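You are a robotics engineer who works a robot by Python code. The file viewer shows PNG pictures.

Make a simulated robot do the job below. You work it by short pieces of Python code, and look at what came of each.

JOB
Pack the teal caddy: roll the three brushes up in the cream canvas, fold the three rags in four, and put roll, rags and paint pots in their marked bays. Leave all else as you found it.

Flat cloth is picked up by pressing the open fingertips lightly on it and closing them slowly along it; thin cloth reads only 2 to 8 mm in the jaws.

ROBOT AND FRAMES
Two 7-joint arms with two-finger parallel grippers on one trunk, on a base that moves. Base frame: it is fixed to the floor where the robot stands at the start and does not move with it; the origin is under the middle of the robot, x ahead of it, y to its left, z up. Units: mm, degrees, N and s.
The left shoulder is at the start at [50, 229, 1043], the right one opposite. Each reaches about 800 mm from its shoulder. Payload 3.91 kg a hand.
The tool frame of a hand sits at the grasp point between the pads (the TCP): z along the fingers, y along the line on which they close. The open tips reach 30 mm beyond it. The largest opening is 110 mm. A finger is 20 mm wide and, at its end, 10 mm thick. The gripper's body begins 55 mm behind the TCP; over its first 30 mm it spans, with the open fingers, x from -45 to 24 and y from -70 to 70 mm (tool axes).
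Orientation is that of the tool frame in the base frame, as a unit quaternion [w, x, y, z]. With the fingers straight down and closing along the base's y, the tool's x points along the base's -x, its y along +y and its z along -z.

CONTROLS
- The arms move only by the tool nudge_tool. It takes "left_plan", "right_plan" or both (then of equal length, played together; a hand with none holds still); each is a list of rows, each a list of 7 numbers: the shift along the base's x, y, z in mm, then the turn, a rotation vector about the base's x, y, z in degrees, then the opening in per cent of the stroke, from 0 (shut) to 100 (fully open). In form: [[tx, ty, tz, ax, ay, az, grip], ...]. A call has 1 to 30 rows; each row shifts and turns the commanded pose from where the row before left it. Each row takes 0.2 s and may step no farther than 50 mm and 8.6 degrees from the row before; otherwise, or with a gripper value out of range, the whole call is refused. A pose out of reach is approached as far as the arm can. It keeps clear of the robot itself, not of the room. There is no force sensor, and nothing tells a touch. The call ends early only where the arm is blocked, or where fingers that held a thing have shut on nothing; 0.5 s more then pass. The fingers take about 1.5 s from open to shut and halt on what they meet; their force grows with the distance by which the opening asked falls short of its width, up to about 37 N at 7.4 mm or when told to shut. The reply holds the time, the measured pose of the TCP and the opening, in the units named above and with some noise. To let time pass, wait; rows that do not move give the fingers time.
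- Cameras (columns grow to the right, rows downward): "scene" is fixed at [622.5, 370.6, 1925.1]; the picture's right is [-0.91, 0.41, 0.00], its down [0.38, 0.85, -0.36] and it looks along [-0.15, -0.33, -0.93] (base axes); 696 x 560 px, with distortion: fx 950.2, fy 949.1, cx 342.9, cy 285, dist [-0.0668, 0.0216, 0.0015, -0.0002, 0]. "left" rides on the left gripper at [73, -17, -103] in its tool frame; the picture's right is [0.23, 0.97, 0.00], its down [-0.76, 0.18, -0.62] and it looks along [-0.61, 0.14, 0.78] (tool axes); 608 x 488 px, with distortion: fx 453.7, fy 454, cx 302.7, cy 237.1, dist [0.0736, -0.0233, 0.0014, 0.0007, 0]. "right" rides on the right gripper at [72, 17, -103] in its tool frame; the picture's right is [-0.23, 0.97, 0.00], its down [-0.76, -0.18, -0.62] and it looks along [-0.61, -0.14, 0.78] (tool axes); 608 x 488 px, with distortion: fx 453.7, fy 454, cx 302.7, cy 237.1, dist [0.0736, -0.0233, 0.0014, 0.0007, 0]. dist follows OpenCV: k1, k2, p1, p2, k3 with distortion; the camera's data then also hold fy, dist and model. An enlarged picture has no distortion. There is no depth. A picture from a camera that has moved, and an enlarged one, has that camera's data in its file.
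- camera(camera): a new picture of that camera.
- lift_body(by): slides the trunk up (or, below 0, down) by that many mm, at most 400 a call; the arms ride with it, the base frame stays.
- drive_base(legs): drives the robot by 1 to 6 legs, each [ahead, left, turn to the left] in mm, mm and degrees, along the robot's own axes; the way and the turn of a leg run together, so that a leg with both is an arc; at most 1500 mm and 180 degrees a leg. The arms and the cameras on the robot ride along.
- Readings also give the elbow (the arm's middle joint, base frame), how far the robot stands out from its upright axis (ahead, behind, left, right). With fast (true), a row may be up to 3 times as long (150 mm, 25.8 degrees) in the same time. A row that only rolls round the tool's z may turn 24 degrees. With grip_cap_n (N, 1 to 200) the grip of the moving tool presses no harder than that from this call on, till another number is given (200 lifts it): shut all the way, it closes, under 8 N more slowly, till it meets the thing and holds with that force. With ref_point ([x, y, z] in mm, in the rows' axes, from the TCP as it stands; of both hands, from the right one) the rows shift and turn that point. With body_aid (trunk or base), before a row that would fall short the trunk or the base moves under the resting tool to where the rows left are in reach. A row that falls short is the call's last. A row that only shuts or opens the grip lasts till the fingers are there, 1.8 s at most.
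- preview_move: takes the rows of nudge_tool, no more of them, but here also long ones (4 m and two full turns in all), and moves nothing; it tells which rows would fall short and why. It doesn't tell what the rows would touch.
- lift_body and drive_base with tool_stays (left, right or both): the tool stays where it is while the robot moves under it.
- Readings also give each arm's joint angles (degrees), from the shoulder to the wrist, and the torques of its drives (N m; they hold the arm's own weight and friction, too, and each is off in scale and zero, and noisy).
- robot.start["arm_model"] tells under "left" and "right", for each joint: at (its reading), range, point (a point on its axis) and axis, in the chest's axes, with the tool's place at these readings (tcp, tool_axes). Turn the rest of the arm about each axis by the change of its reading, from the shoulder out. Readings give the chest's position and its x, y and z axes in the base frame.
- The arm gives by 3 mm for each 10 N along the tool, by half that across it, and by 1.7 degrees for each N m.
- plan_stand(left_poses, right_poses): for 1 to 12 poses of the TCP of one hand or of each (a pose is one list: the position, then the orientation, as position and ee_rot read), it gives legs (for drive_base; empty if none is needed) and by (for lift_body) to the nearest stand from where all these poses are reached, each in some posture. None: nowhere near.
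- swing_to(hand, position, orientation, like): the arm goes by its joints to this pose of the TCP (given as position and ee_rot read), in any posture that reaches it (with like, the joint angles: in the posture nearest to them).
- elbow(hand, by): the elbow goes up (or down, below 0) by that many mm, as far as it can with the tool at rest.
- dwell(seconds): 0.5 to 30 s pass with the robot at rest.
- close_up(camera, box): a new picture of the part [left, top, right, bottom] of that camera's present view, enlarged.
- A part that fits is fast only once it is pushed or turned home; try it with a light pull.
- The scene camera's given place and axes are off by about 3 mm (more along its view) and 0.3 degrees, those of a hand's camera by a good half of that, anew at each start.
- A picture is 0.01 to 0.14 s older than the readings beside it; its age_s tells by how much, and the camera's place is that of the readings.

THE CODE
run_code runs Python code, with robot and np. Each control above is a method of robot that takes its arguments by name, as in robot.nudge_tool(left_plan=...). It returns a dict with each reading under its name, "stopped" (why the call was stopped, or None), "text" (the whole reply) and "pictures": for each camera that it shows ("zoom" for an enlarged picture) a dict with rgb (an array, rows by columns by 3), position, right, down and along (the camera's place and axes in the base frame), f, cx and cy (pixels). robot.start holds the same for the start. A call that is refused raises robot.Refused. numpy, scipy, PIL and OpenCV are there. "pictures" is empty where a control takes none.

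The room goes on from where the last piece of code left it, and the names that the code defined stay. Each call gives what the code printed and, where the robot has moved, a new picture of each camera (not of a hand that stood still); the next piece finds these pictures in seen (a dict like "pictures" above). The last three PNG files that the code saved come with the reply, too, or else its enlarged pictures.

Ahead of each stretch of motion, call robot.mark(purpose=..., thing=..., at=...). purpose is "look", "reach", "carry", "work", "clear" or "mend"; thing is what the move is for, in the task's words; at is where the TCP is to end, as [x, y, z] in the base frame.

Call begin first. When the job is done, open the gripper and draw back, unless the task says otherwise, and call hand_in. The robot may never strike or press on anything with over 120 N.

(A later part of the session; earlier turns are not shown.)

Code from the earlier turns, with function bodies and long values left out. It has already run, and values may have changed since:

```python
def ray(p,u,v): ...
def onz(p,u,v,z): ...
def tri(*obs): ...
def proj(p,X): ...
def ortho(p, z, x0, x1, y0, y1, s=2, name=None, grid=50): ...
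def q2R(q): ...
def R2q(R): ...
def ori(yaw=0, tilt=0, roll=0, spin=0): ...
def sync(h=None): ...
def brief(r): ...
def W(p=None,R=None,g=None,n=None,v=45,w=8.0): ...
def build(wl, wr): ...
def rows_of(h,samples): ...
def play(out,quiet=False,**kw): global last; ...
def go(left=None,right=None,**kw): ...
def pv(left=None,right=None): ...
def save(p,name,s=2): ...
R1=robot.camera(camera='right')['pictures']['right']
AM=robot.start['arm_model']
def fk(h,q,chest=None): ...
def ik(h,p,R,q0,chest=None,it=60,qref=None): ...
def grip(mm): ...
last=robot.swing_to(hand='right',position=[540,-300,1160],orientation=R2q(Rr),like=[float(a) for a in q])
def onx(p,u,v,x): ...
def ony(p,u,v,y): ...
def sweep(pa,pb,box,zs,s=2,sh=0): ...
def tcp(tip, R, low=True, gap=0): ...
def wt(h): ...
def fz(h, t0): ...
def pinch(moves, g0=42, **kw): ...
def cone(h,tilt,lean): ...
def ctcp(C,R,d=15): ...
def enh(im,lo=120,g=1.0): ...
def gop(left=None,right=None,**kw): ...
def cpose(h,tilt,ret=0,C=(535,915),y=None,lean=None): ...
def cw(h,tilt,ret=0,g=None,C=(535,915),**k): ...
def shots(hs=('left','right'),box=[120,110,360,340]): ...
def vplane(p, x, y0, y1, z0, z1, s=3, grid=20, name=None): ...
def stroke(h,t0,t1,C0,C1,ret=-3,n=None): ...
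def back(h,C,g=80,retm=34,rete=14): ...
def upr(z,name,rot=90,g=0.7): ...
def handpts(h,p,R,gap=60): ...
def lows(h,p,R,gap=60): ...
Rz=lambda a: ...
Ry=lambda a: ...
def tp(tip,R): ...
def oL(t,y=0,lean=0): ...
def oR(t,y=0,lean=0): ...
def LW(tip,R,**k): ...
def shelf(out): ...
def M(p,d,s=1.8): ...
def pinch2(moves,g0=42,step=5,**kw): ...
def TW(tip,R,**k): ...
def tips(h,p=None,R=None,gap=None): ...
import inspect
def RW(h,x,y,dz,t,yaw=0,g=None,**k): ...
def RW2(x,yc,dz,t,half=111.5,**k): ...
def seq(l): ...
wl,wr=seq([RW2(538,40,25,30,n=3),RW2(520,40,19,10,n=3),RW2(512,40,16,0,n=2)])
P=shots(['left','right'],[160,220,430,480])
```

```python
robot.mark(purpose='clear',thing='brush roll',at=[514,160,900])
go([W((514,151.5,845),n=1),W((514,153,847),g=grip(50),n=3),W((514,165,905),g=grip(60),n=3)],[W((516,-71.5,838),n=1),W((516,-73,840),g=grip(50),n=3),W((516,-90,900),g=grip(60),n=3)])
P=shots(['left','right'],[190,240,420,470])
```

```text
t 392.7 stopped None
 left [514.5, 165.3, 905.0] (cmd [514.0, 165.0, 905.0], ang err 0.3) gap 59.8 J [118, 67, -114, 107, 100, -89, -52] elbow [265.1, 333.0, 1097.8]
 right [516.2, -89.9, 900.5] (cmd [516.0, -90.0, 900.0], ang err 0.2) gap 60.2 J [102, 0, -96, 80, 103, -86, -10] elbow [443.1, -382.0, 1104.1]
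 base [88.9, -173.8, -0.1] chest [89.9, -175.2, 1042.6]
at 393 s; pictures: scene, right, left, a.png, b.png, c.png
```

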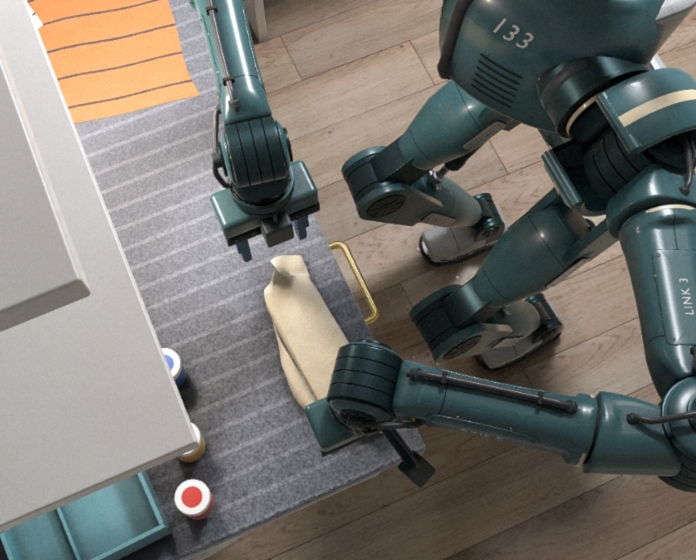

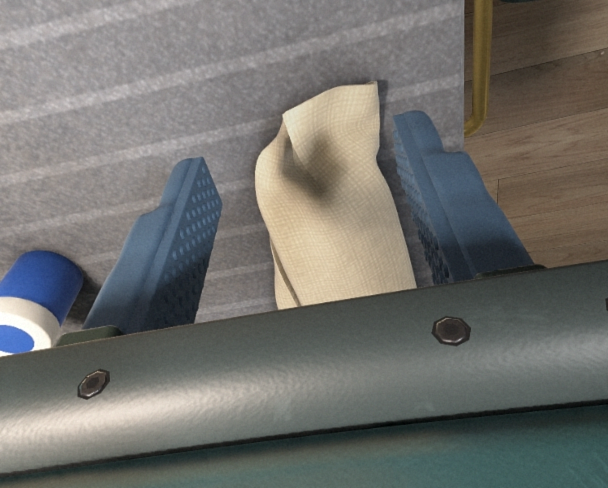

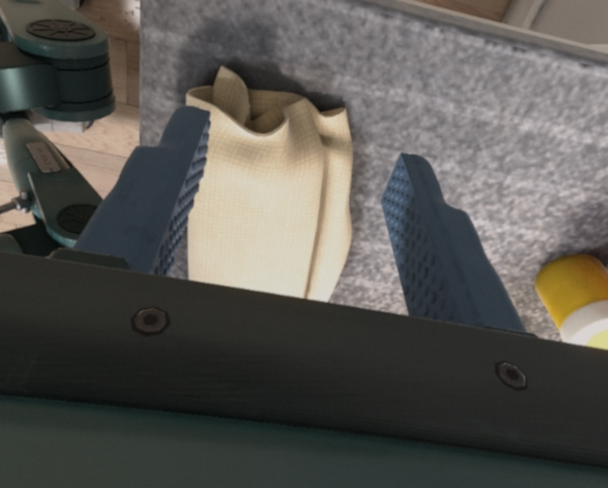

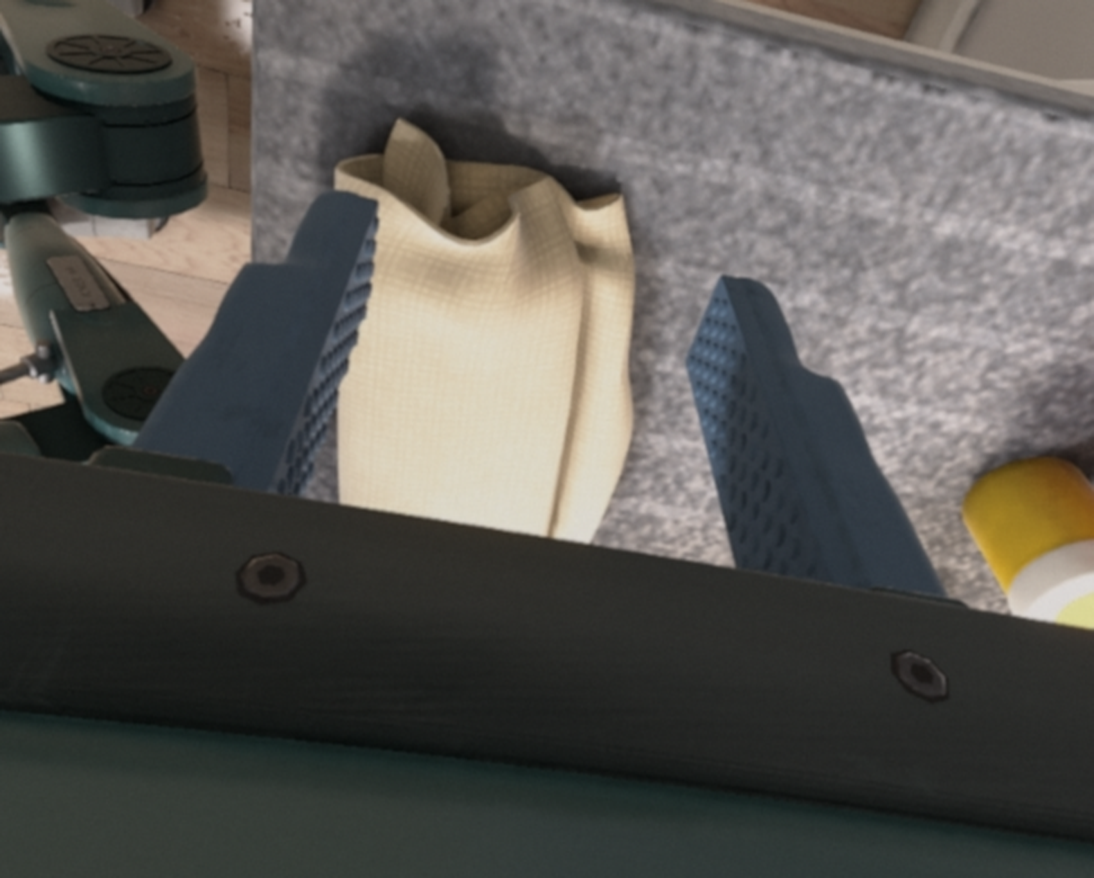

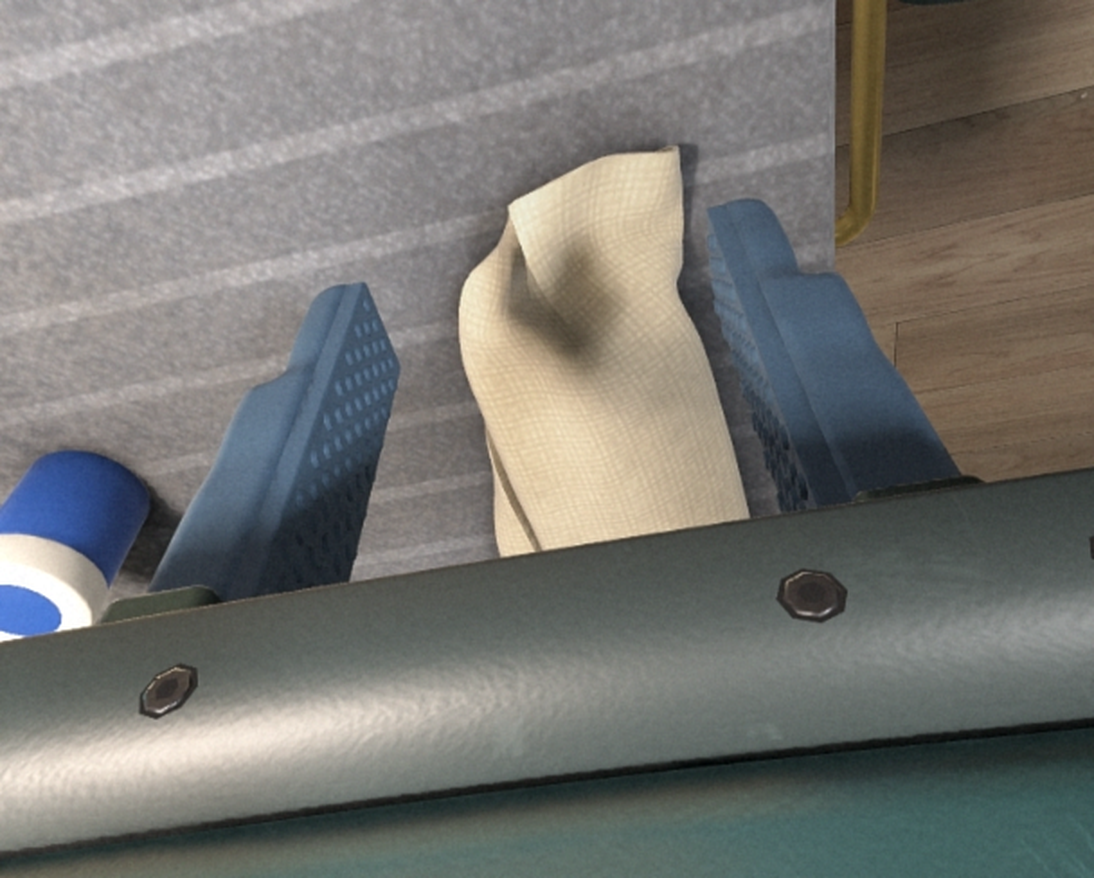

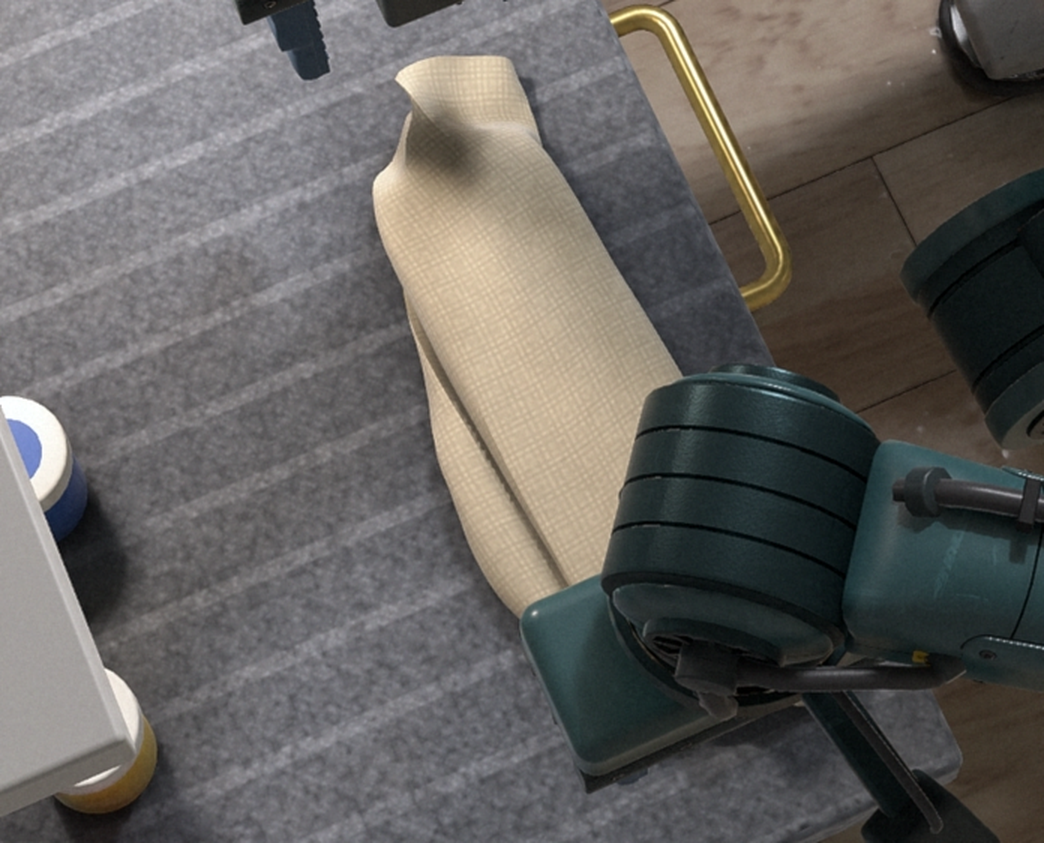

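```python
robot.mark(purpose='reach',thing='white rag',at=[650,-430,975])
Rv=ori(0,12)
out=build([W((560,60,965),oL(6,45),grip(44),w=8),W((610,-170,975),Rv,grip(44))],[W((560,-220,960),oR(6,-45),grip(44)),W((610,-370,975),Rv,grip(44))])
print([(h,(out[h][5][1].apply([1,0,0])).round(2)) for h in out]);shelf(out)
pv(out)
```

```text
[('left', array([-0.71,  0.71, -0.  ])), ('right', array([-0.71, -0.71, -0.  ]))]
left shelf clearance 54
right shelf clearance 54
12 rows; every row is in reach
at 393 s; pictures: scene
```

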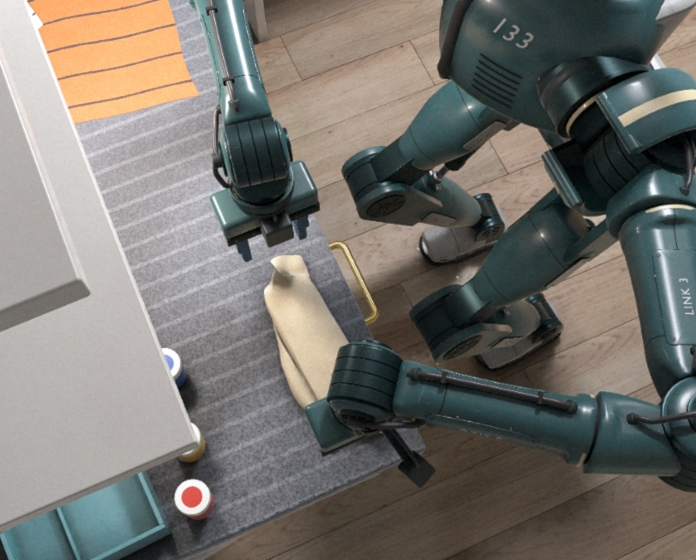

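```python
Rv=ori(0,18)
out=build([W((560,60,950),oL(6,45),grip(44),w=8),W((600,-170,960),Rv,grip(44))],[W((560,-220,950),oR(6,-45),grip(44)),W((600,-370,960),Rv,grip(44))])
o2={h:[(p+np.array([40,-260,0]),R,g) for p,R,g in out[h][-1:]] for h in out};shelf(o2)
```

```text
left shelf clearance 58
right shelf clearance 58
at 393 s; pictures: none, as the robot has not moved
```

```python
robot.mark(purpose='reach',thing='white rag',at=[640,-430,960])
r=gop(out,grip_cap_n=200)
ROLL1=robot.close_up(camera='scene',box=[190,240,420,470])['pictures']['zoom']
PA={h:r['pictures'][h] for h in('left','right')}
def drive(legs,**k):
    global last
    last=robot.drive_base(legs=legs,**k);sync();brief(last);return last
drive([[40,-260,0]])
PB={h:robot.camera(camera=h)['pictures'][h] for h in('left','right')}
upr(PB['left'],'a.png',180,0.8);upr(PB['right'],'b.png',180,0.8)
ROLL2=robot.close_up(camera='scene',box=[200,240,420,460])['pictures']['zoom'];save(ROLL2,'c.png',1.5)
```

```text
12 rows; every row is in reach
t 395.5 stopped None
 left [601.5, -169.9, 959.8] (cmd [600.0, -170.0, 960.0], ang err 0.3) gap 43.9 J [119, 12, -110, 86, 103, -73, 72] elbow [412.1, 97.0, 1184.9]
 right [600.8, -370.6, 960.8] (cmd [600.0, -370.0, 960.0], ang err 0.4) gap 44.2 J [113, 45, -102, 102, 92, -81, 57] elbow [355.9, -608.1, 1131.0]
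 base [88.9, -173.8, -0.1] chest [89.7, -174.7, 1041.8]
Traceback (most recent call last):
  File "code149", line 4, in <module>
    PA={h:r['pictures'][h] for h in('left','right')}
          ~~~~~~~~~~~~~^^^
KeyError: 'left'
at 395 s; pictures: scene, right, left, 621_zoom.png
```

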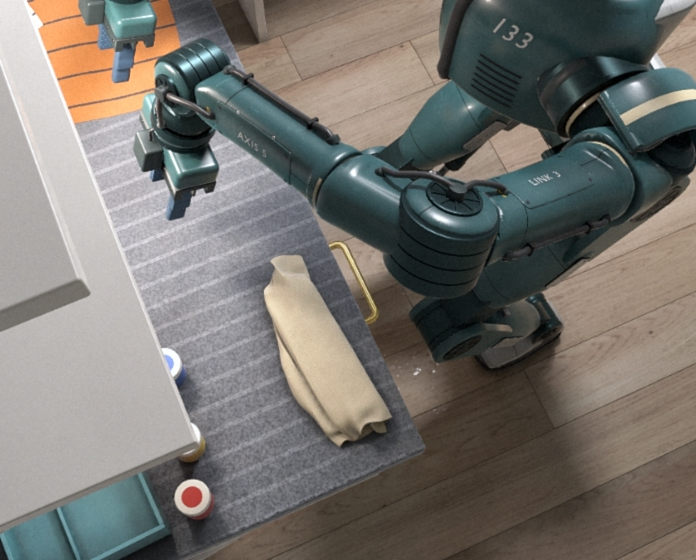

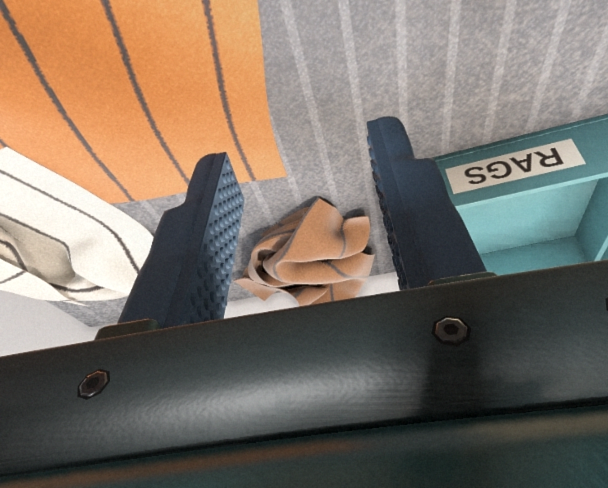

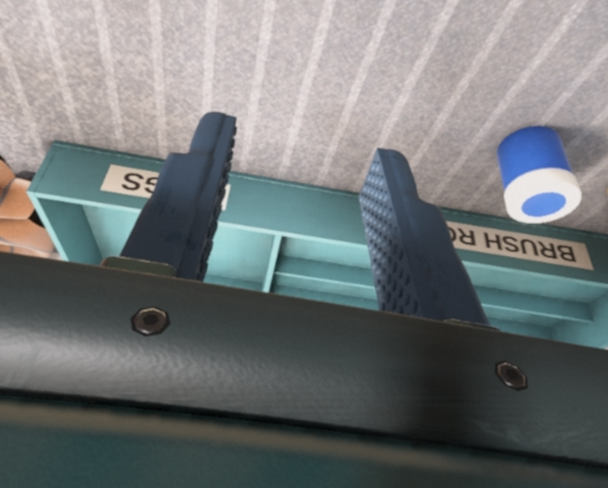

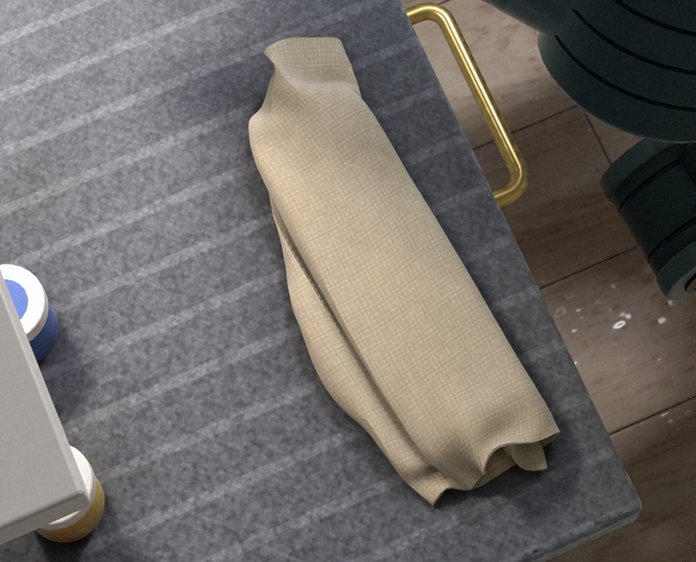

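```python
PA={h:robot.camera(camera=h)['pictures'][h] for h in('left','right')}
z1=robot.close_up(camera='scene',box=[255,310,355,400])['pictures']['zoom'];save(z1,'a.png',1.5)
z2=robot.close_up(camera='scene',box=[305,380,405,460])['pictures']['zoom'];save(z2,'b.png',1.5)
ortho(ROLL1,815,440,620,-120,220,3,'c.png',grid=50)
```

```text
at 395 s; pictures: a.png, b.png, c.png
```

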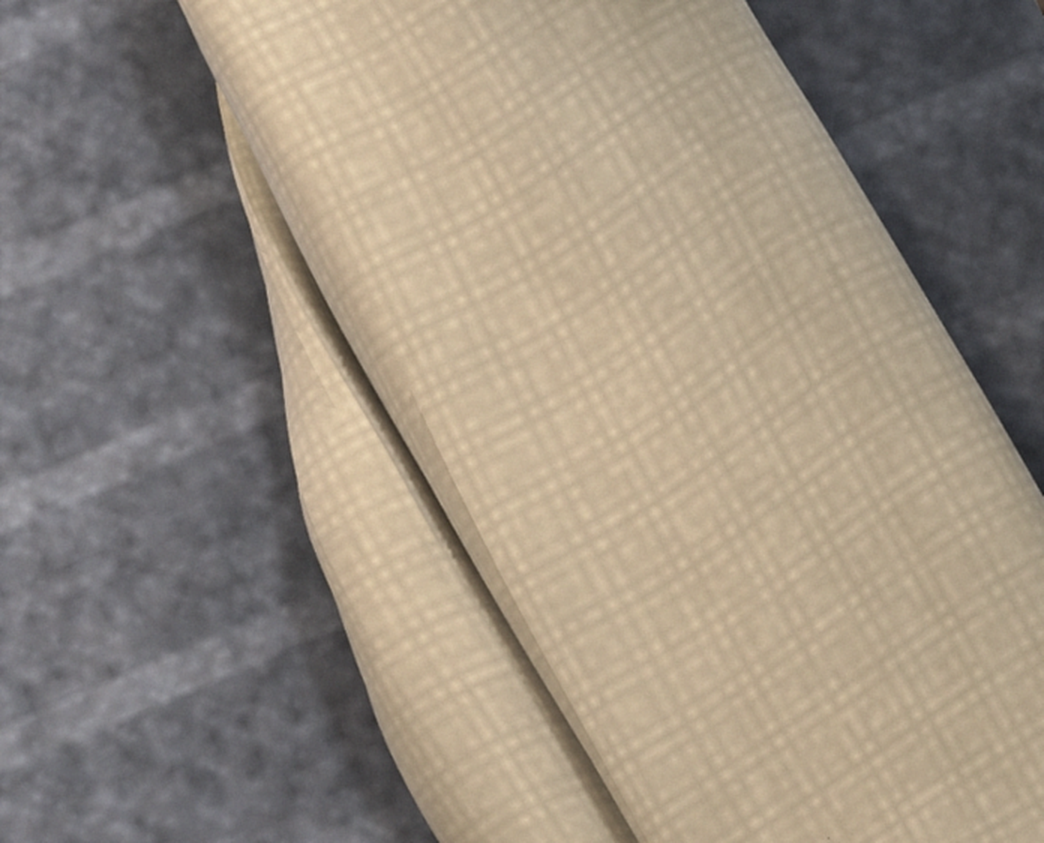

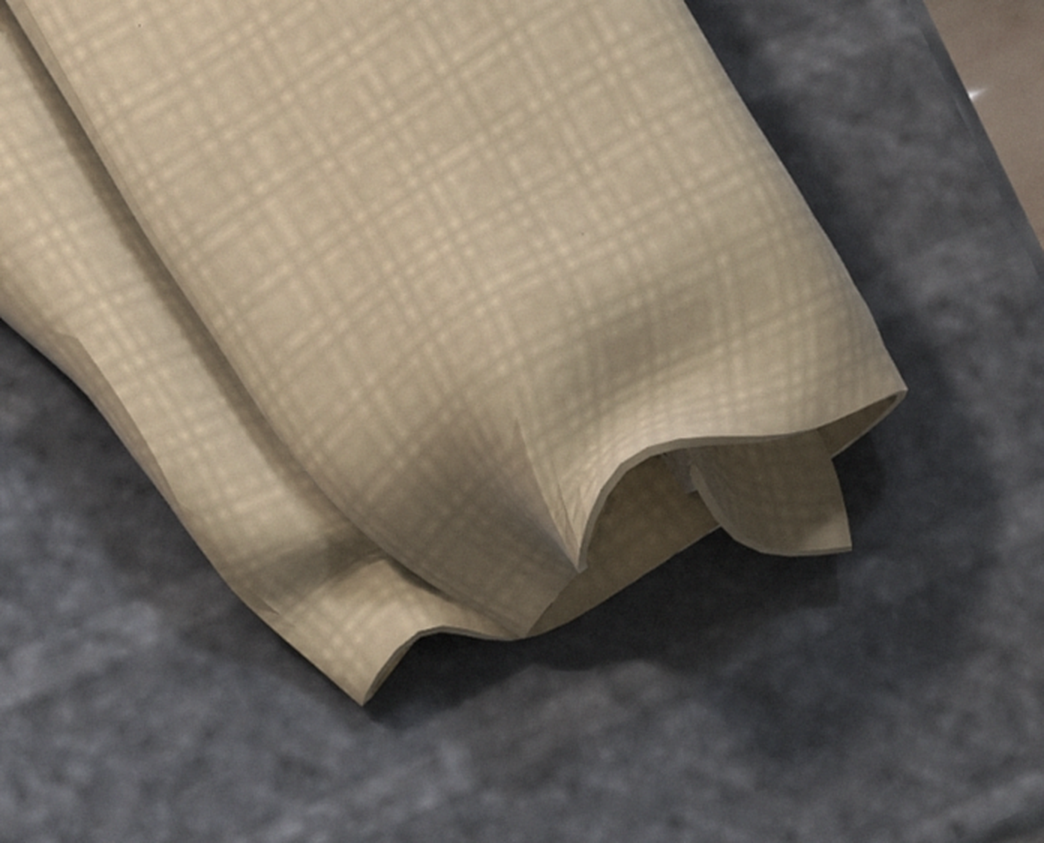

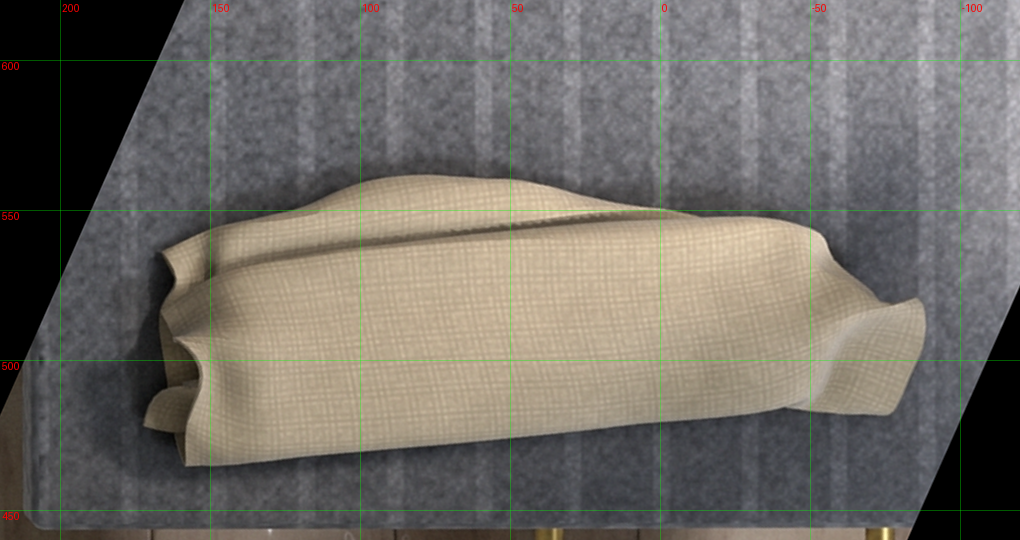

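```python
def drive(legs,**k):
    global last
    last=robot.drive_base(legs=legs,**k);sync();brief(last);return last
robot.mark(purpose='reach',thing='white rag',at=[640,-430,960])
drive([[40,-260,0]])
PB={h:robot.camera(camera=h)['pictures'][h] for h in('left','right')}
save(PB['left'],'a.png',1.8);save(PB['right'],'b.png',1.8)
```

```text
t 398.2 stopped None
 left [640.7, -430.2, 960.1] (cmd [640.7, -430.2, 960.1], ang err 0.0) gap 43.9 J [119, 12, -110, 87, 103, -73, 71] elbow [451.9, -163.0, 1186.0]
 right [640.2, -631.0, 960.4] (cmd [640.2, -631.0, 960.4], ang err 0.0) gap 44.2 J [113, 44, -102, 102, 92, -81, 57] elbow [396.9, -868.0, 1130.9]
 base [128.8, -434.3, -0.2] chest [129.5, -435.8, 1041.8]
at 398 s; pictures: scene, right, left, a.png, b.png
```

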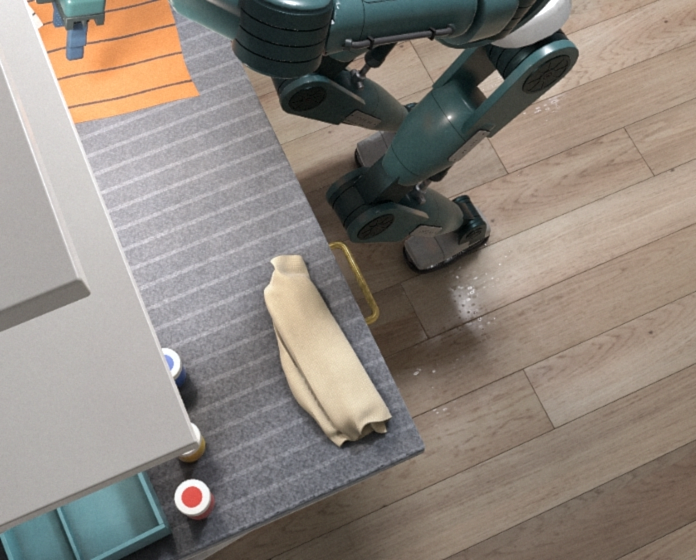

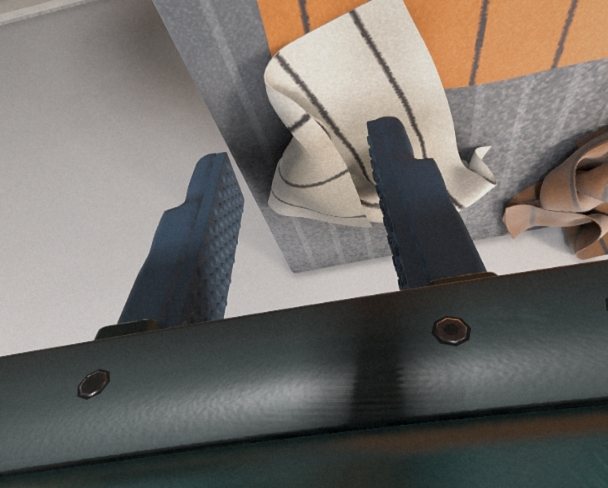

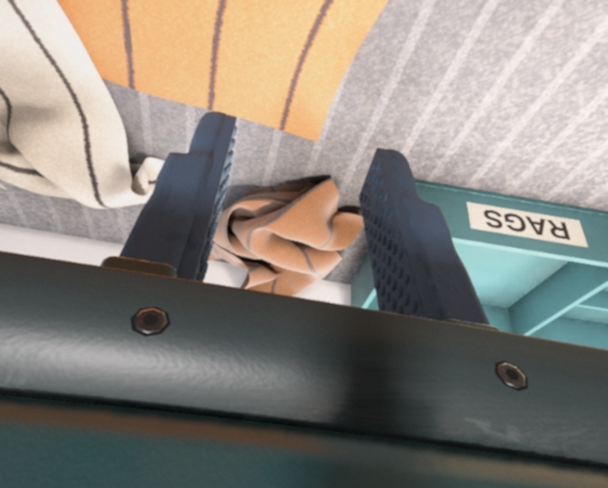

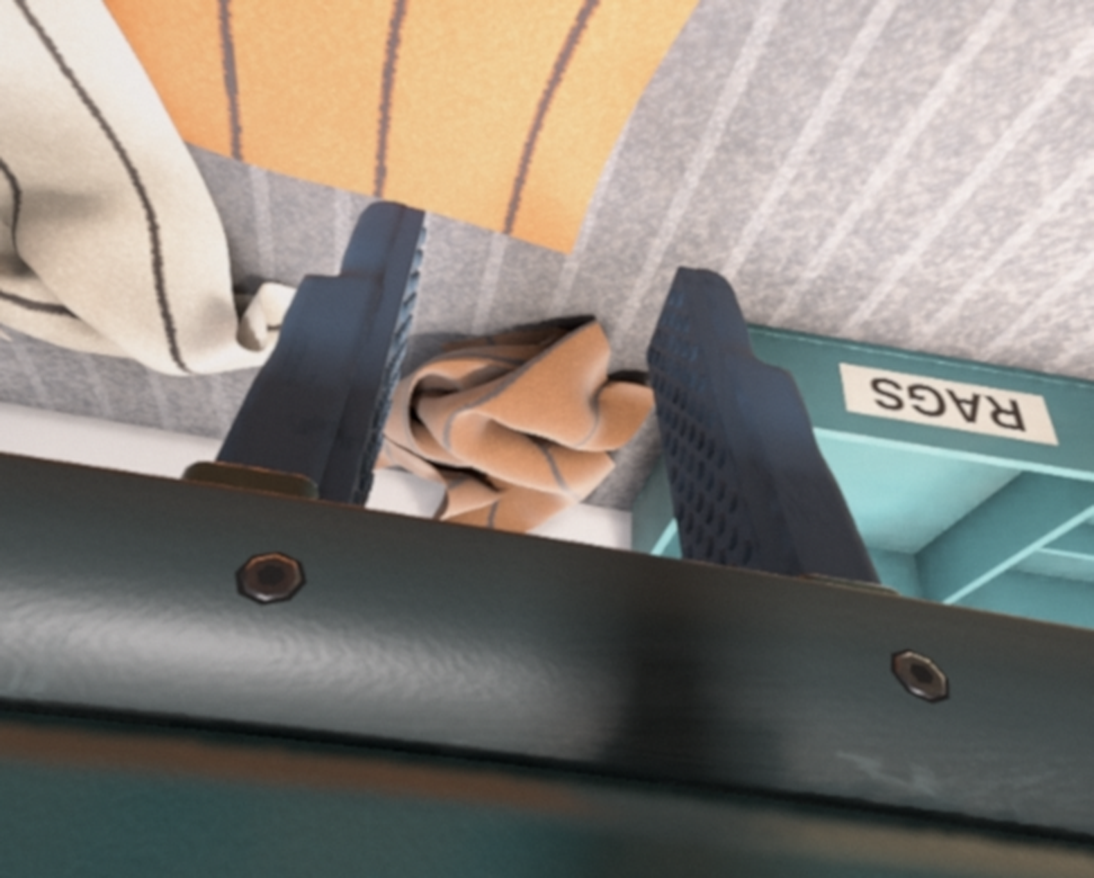

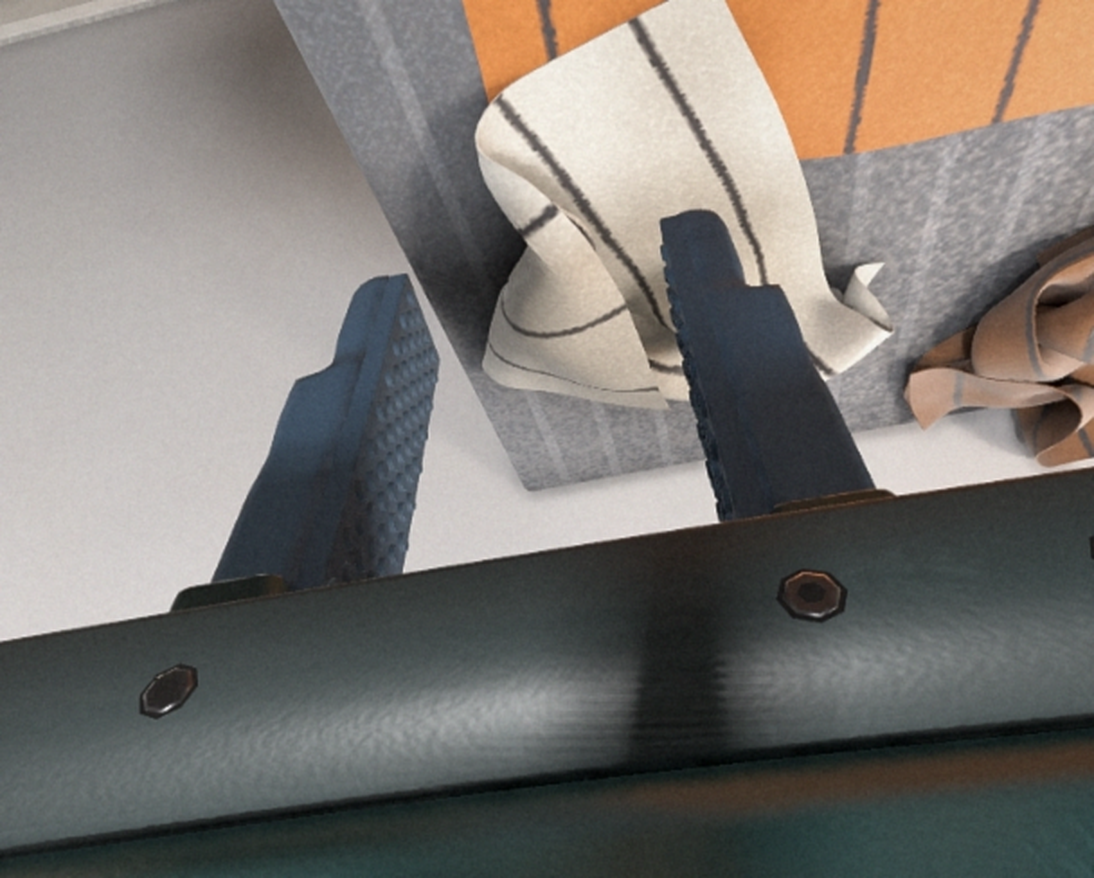

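```python
ZW=robot.close_up(camera='right',box=[430,120,530,220])['pictures']['zoom'];save(ZW,'a.png',1.5)
ortho(PB['right'],803,620,950,-720,-340,2.6,'b.png')
ortho(R1,803,450,950,-720,-340,2.0,'c.png')
```

```text
at 398 s; pictures: a.png, b.png, c.png
```

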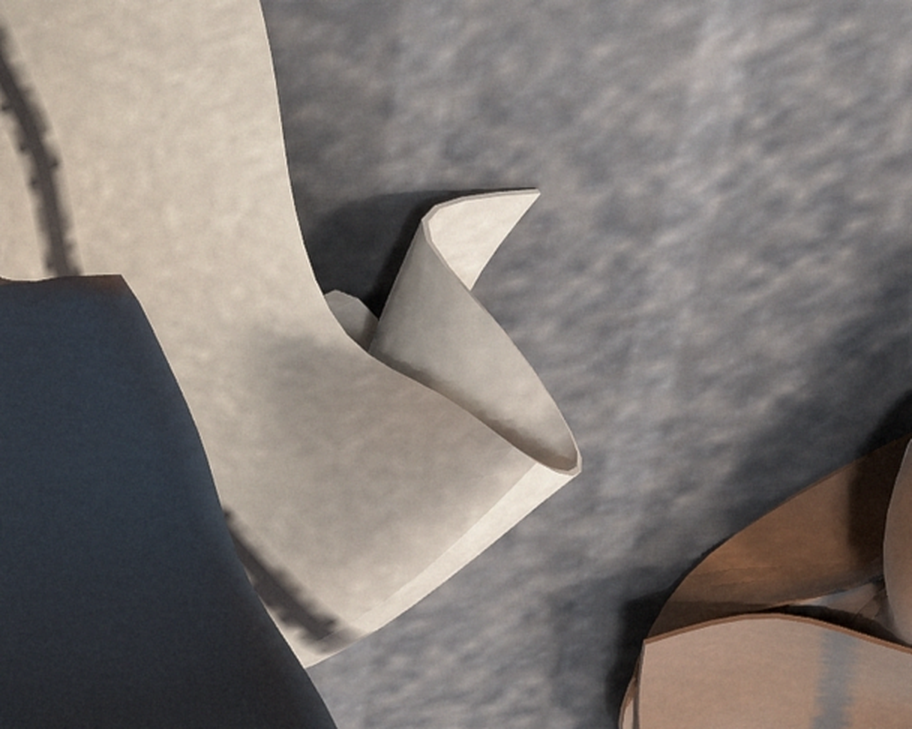

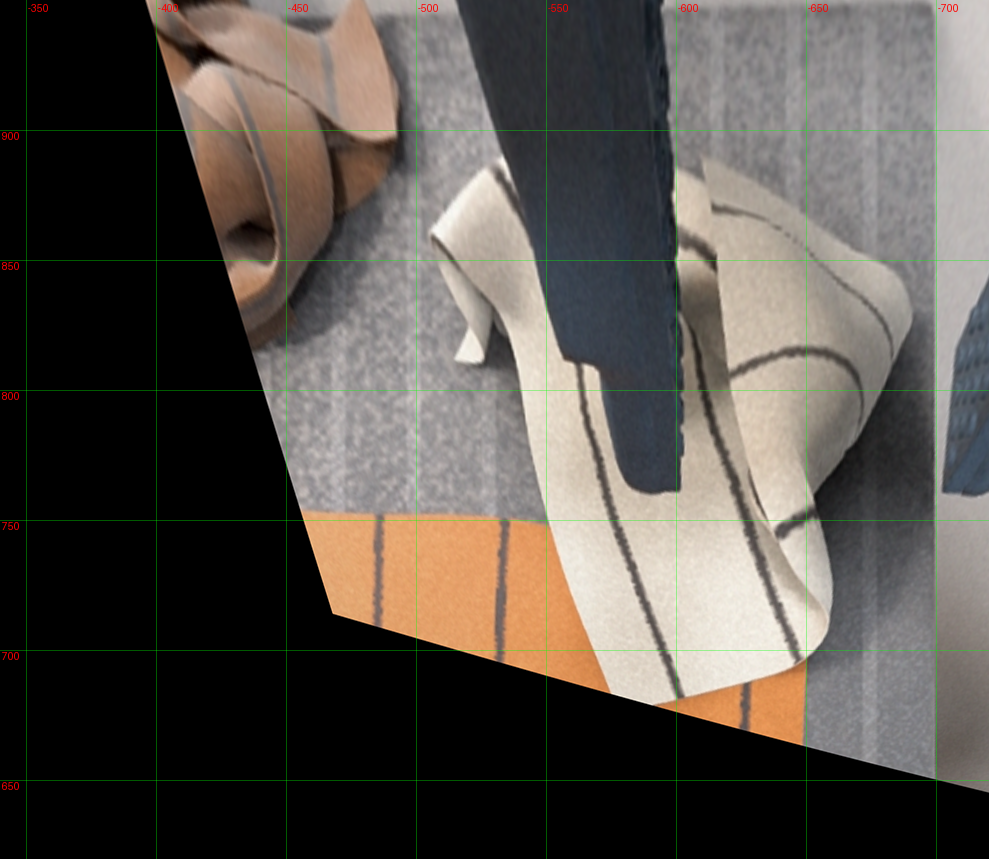

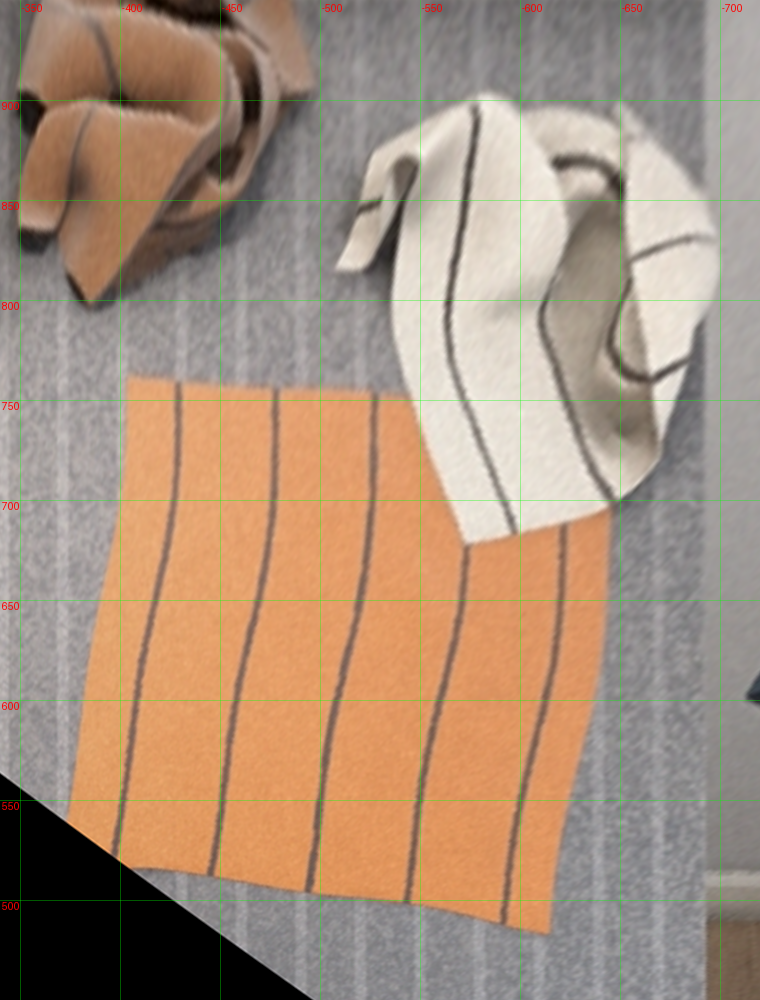

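```python
print([np.round(AM[h]['range']).tolist() for h in AM if h in('left','right')])
robot.mark(purpose='reach',thing='white rag',at=[800,-505,830])
RL=ori(-20,35)
out=build([TW((795,-500,858),RL,g=grip(36),v=35)],None);shelf(out)
gop(out)
P=shots(['left','right'],None)
```

```text
[[[-66.0, 170.0], [-23.0, 147.0], [-147.0, 147.0], [2.0, 144.0], [-164.0, 164.0], [-115.0, 115.0], [-172.0, 172.0]], [[-66.0, 170.0], [-23.0, 147.0], [-147.0, 147.0], [2.0, 144.0], [-164.0, 164.0], [-115.0, 115.0], [-172.0, 172.0]]]
left shelf clearance 61
5 rows; every row is in reach
t 399.7 stopped None
 left [778.6, -493.1, 882.4] (cmd [778.8, -494.1, 882.6], ang err 0.5) gap 36.4 J [101, -1, -113, 56, 89, -50, 44] elbow [485.2, -232.2, 1094.8]
 right [640.2, -630.3, 960.9] (cmd [640.2, -631.0, 960.4], ang err 0.0) gap 44.2 J [113, 44, -102, 102, 92, -81, 57] elbow [397.2, -867.0, 1131.0]
 base [128.7, -433.9, -0.2] chest [129.3, -435.1, 1042.0]
at 400 s; pictures: scene, left, a.png, b.png
```

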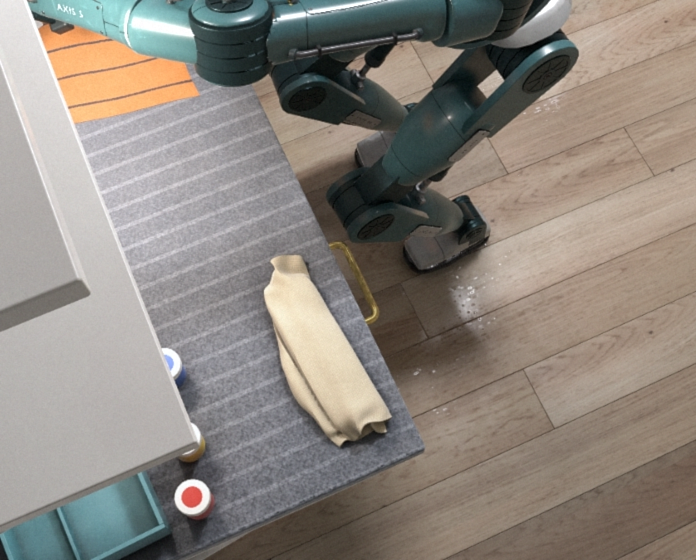

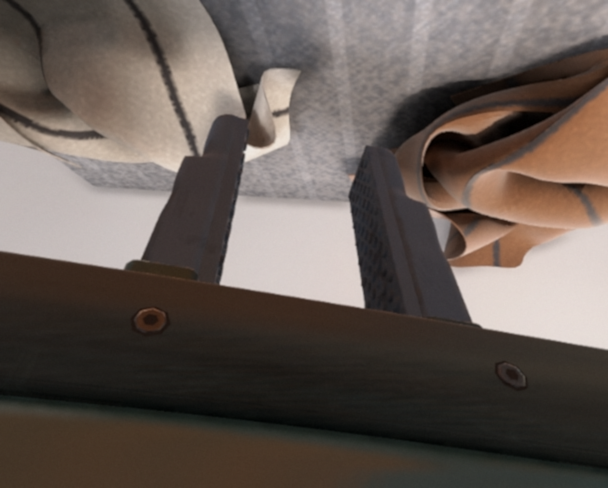

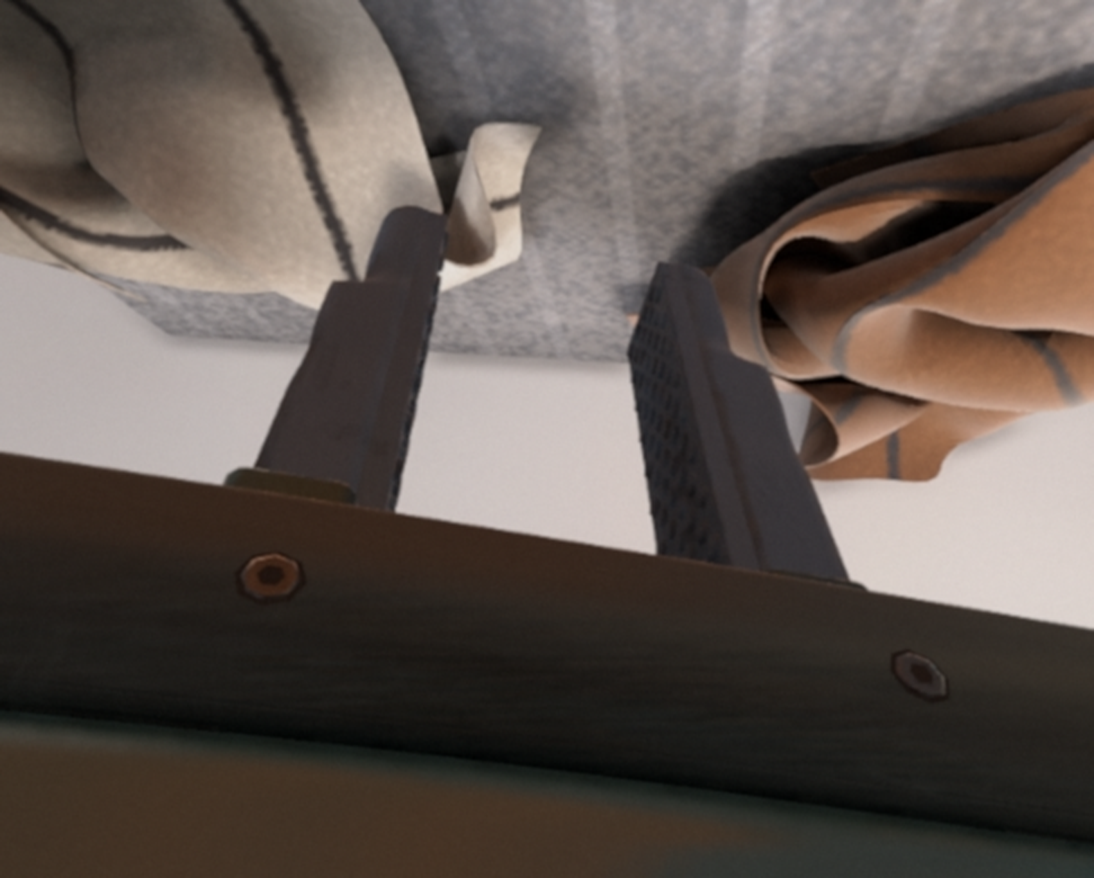

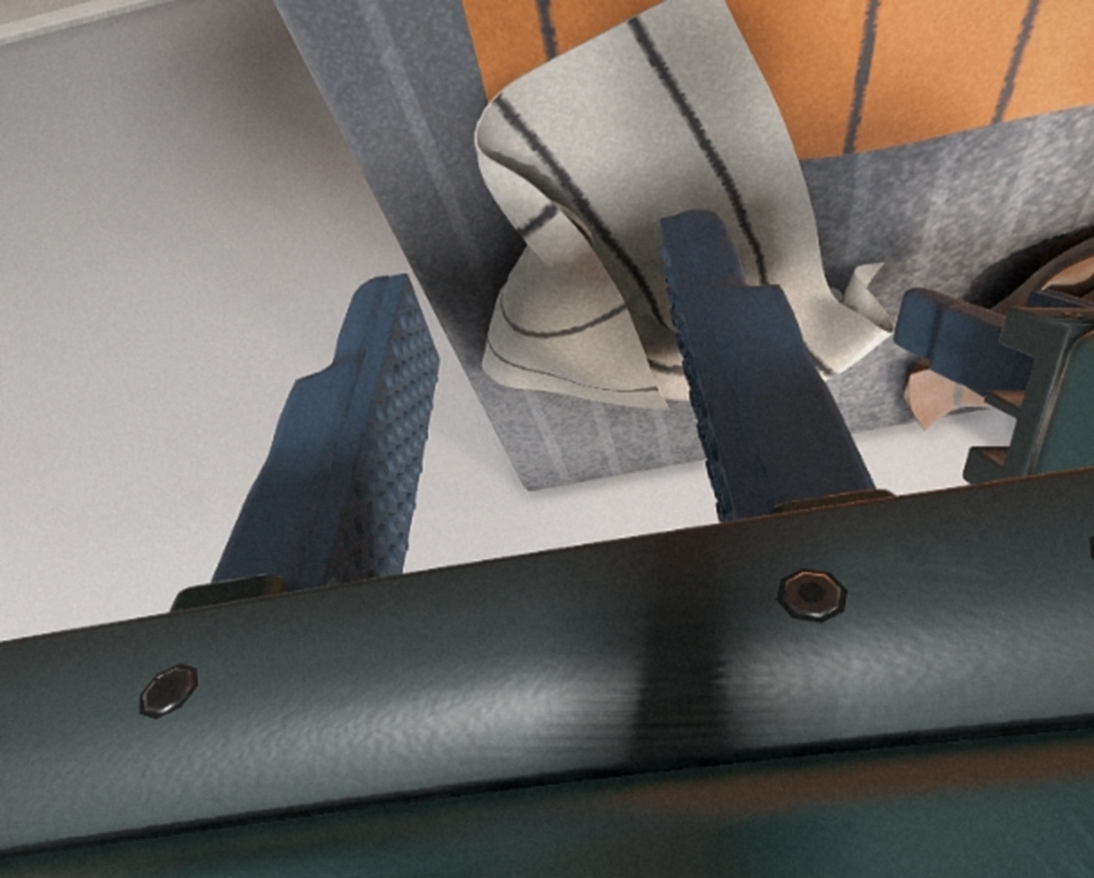

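```python
ZL=robot.close_up(camera='left',box=[210,50,330,170])['pictures']['zoom'];save(ZL,'a.png',1.5)
def T2(a,ua,sa,b,ub,sb): return tri((a,ua[0]/sa,ua[1]/sa),(b,ub[0]/sb,ub[1]/sb))
print('T',T2(P['left'],(541,127),1.8,ZW,(538,189),1.5))
print('C1',T2(P['left'],(473,133),1.8,ZW,(425,220),1.5))
print('C2',T2(P['left'],(490,258),1.8,ZW,(578,468),1.5))
PW1=P
```

```text
T (array([ 819.4, -512.1,  799.8]), [2.5, 2.5])
C1 (array([ 812.6, -526. ,  806.7]), [2.5, 2.5])
C2 (array([ 817.8, -518.9,  836.3]), [1.9, 1.9])
at 400 s; pictures: a.png
```

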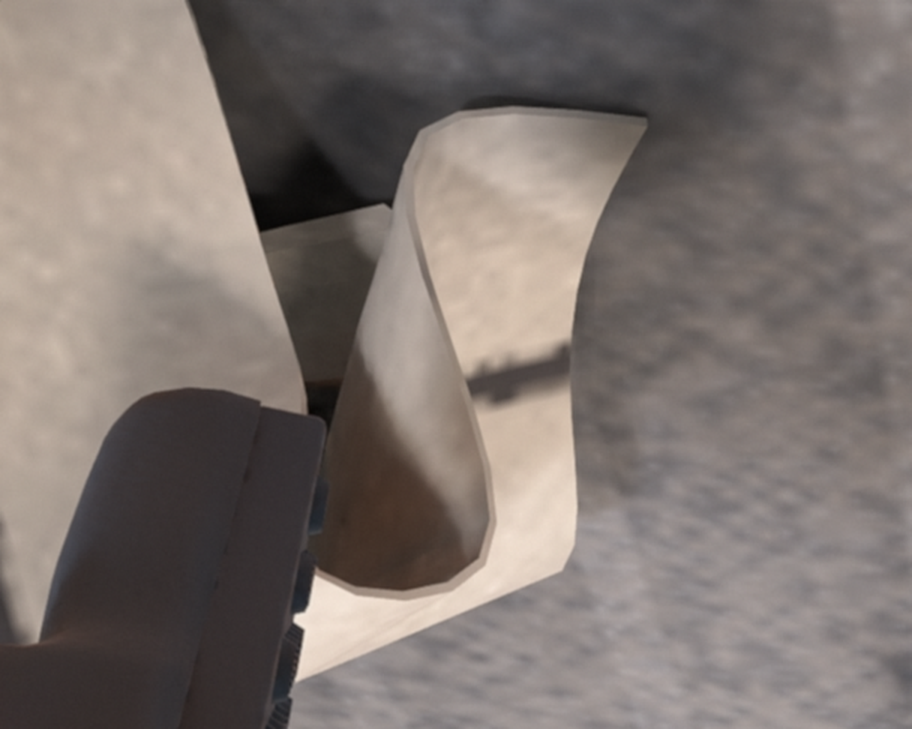

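```python
M(ZL,{'T':(647,122,803),'C1bot':(470,110,803),'C1':(418,132,808),'c4':(385,205,803),'c4b':(262,230,803),'stripe':(570,360,804)},1.5)
for n,(u,v) in {'wall mid':(425,280),'wall top':(492,500),'arch':(400,592),'archR':(315,570),'edge1':(303,400),'edge2':(260,230),'edge3':(188,0)}.items():
    print(n,[onx(ZL,u/1.5,v/1.5,x).round(1).tolist() for x in(780,795,805,815)])
# top sheet edge seen from right camera
for n,(u,v) in {'e0':(262,10),'e1':(290,180),'e2':(322,290),'e3':(370,355),'e4':(450,400),'e5':(540,460)}.items():
    print(n,[onz(ZW,u/1.5,v/1.5,z).round(1).tolist() for z in(810,820,830,838)])
```

```text
T [ 819.2 -511.1  803. ]
C1bot [ 817.9 -523.4  803. ]
C1 [ 813.8 -525.4  808. ]
c4 [ 828.5 -532.4  803. ]
c4b [ 831.6 -542.8  803. ]
stripe [ 846.5 -521.8  804. ]
wall mid [[780.0, -510.9, 843.3], [795.0, -516.3, 832.8], [805.0, -519.9, 825.8], [815.0, -523.5, 818.8]]
wall top [[780.0, -505.5, 856.0], [795.0, -510.2, 847.1], [805.0, -513.3, 841.2], [815.0, -516.4, 835.3]]
arch [[780.0, -509.4, 861.3], [795.0, -514.6, 853.1], [805.0, -518.1, 847.6], [815.0, -521.5, 842.1]]
archR [[780.0, -514.0, 860.2], [795.0, -519.8, 851.9], [805.0, -523.6, 846.3], [815.0, -527.4, 840.7]]
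edge1 [[780.0, -516.3, 850.5], [795.0, -522.3, 840.9], [805.0, -526.4, 834.6], [815.0, -530.4, 828.2]]
edge2 [[780.0, -520.4, 840.4], [795.0, -526.9, 829.5], [805.0, -531.3, 822.2], [815.0, -535.7, 815.0]]
edge3 [[780.0, -527.1, 825.7], [795.0, -534.5, 813.0], [805.0, -539.4, 804.5], [815.0, -544.4, 796.0]]
e0 [[771.4, -545.7, 810.0], [761.1, -548.7, 820.0], [750.8, -551.6, 830.0], [742.6, -554.0, 838.0]]
e1 [[795.1, -541.8, 810.0], [783.7, -545.0, 820.0], [772.4, -548.1, 830.0], [763.4, -550.6, 838.0]]
e2 [[812.4, -537.7, 810.0], [800.3, -541.0, 820.0], [788.2, -544.3, 830.0], [778.6, -547.0, 838.0]]
e3 [[824.3, -532.0, 810.0], [811.7, -535.6, 820.0], [799.1, -539.2, 830.0], [789.0, -542.1, 838.0]]
e4 [[834.5, -523.0, 810.0], [821.4, -527.0, 820.0], [808.3, -530.9, 830.0], [797.9, -534.1, 838.0]]
e5 [[848.1, -512.1, 810.0], [834.4, -516.6, 820.0], [820.8, -521.0, 830.0], [809.8, -524.6, 838.0]]
at 400 s; pictures: none, as the robot has not moved
```

```python
def CW(tip,R,gap=0,**k): return W(tcp(tip,R,low=True,gap=gap),R,**k)
robot.mark(purpose='reach',thing='white rag',at=tcp((825,-518.8,803.5),RL).round().tolist())
gop([CW((786,-503,815),RL,g=grip(26),n=2),CW((791,-506,804.5),RL,n=1),CW((806,-513.5,803.5),RL,n=2),CW((824,-519,803.5),RL,n=2)],None)
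P=shots(['left','right'],None)
```

```text
7 rows; every row is in reach
t 401.7 stopped None
 left [807.9, -512.9, 834.3] (cmd [807.8, -513.1, 833.8], ang err 0.5) gap 25.8 J [91, -11, -110, 35, 90, -48, 32] elbow [480.9, -283.1, 1041.1]
 right [640.4, -630.3, 960.8] (cmd [640.2, -631.0, 960.4], ang err 0.0) gap 44.2 J [113, 44, -102, 102, 92, -81, 57] elbow [397.2, -867.0, 1131.0]
 base [128.7, -433.9, -0.2] chest [129.5, -435.1, 1041.9]
at 402 s; pictures: scene, left, a.png, b.png
```

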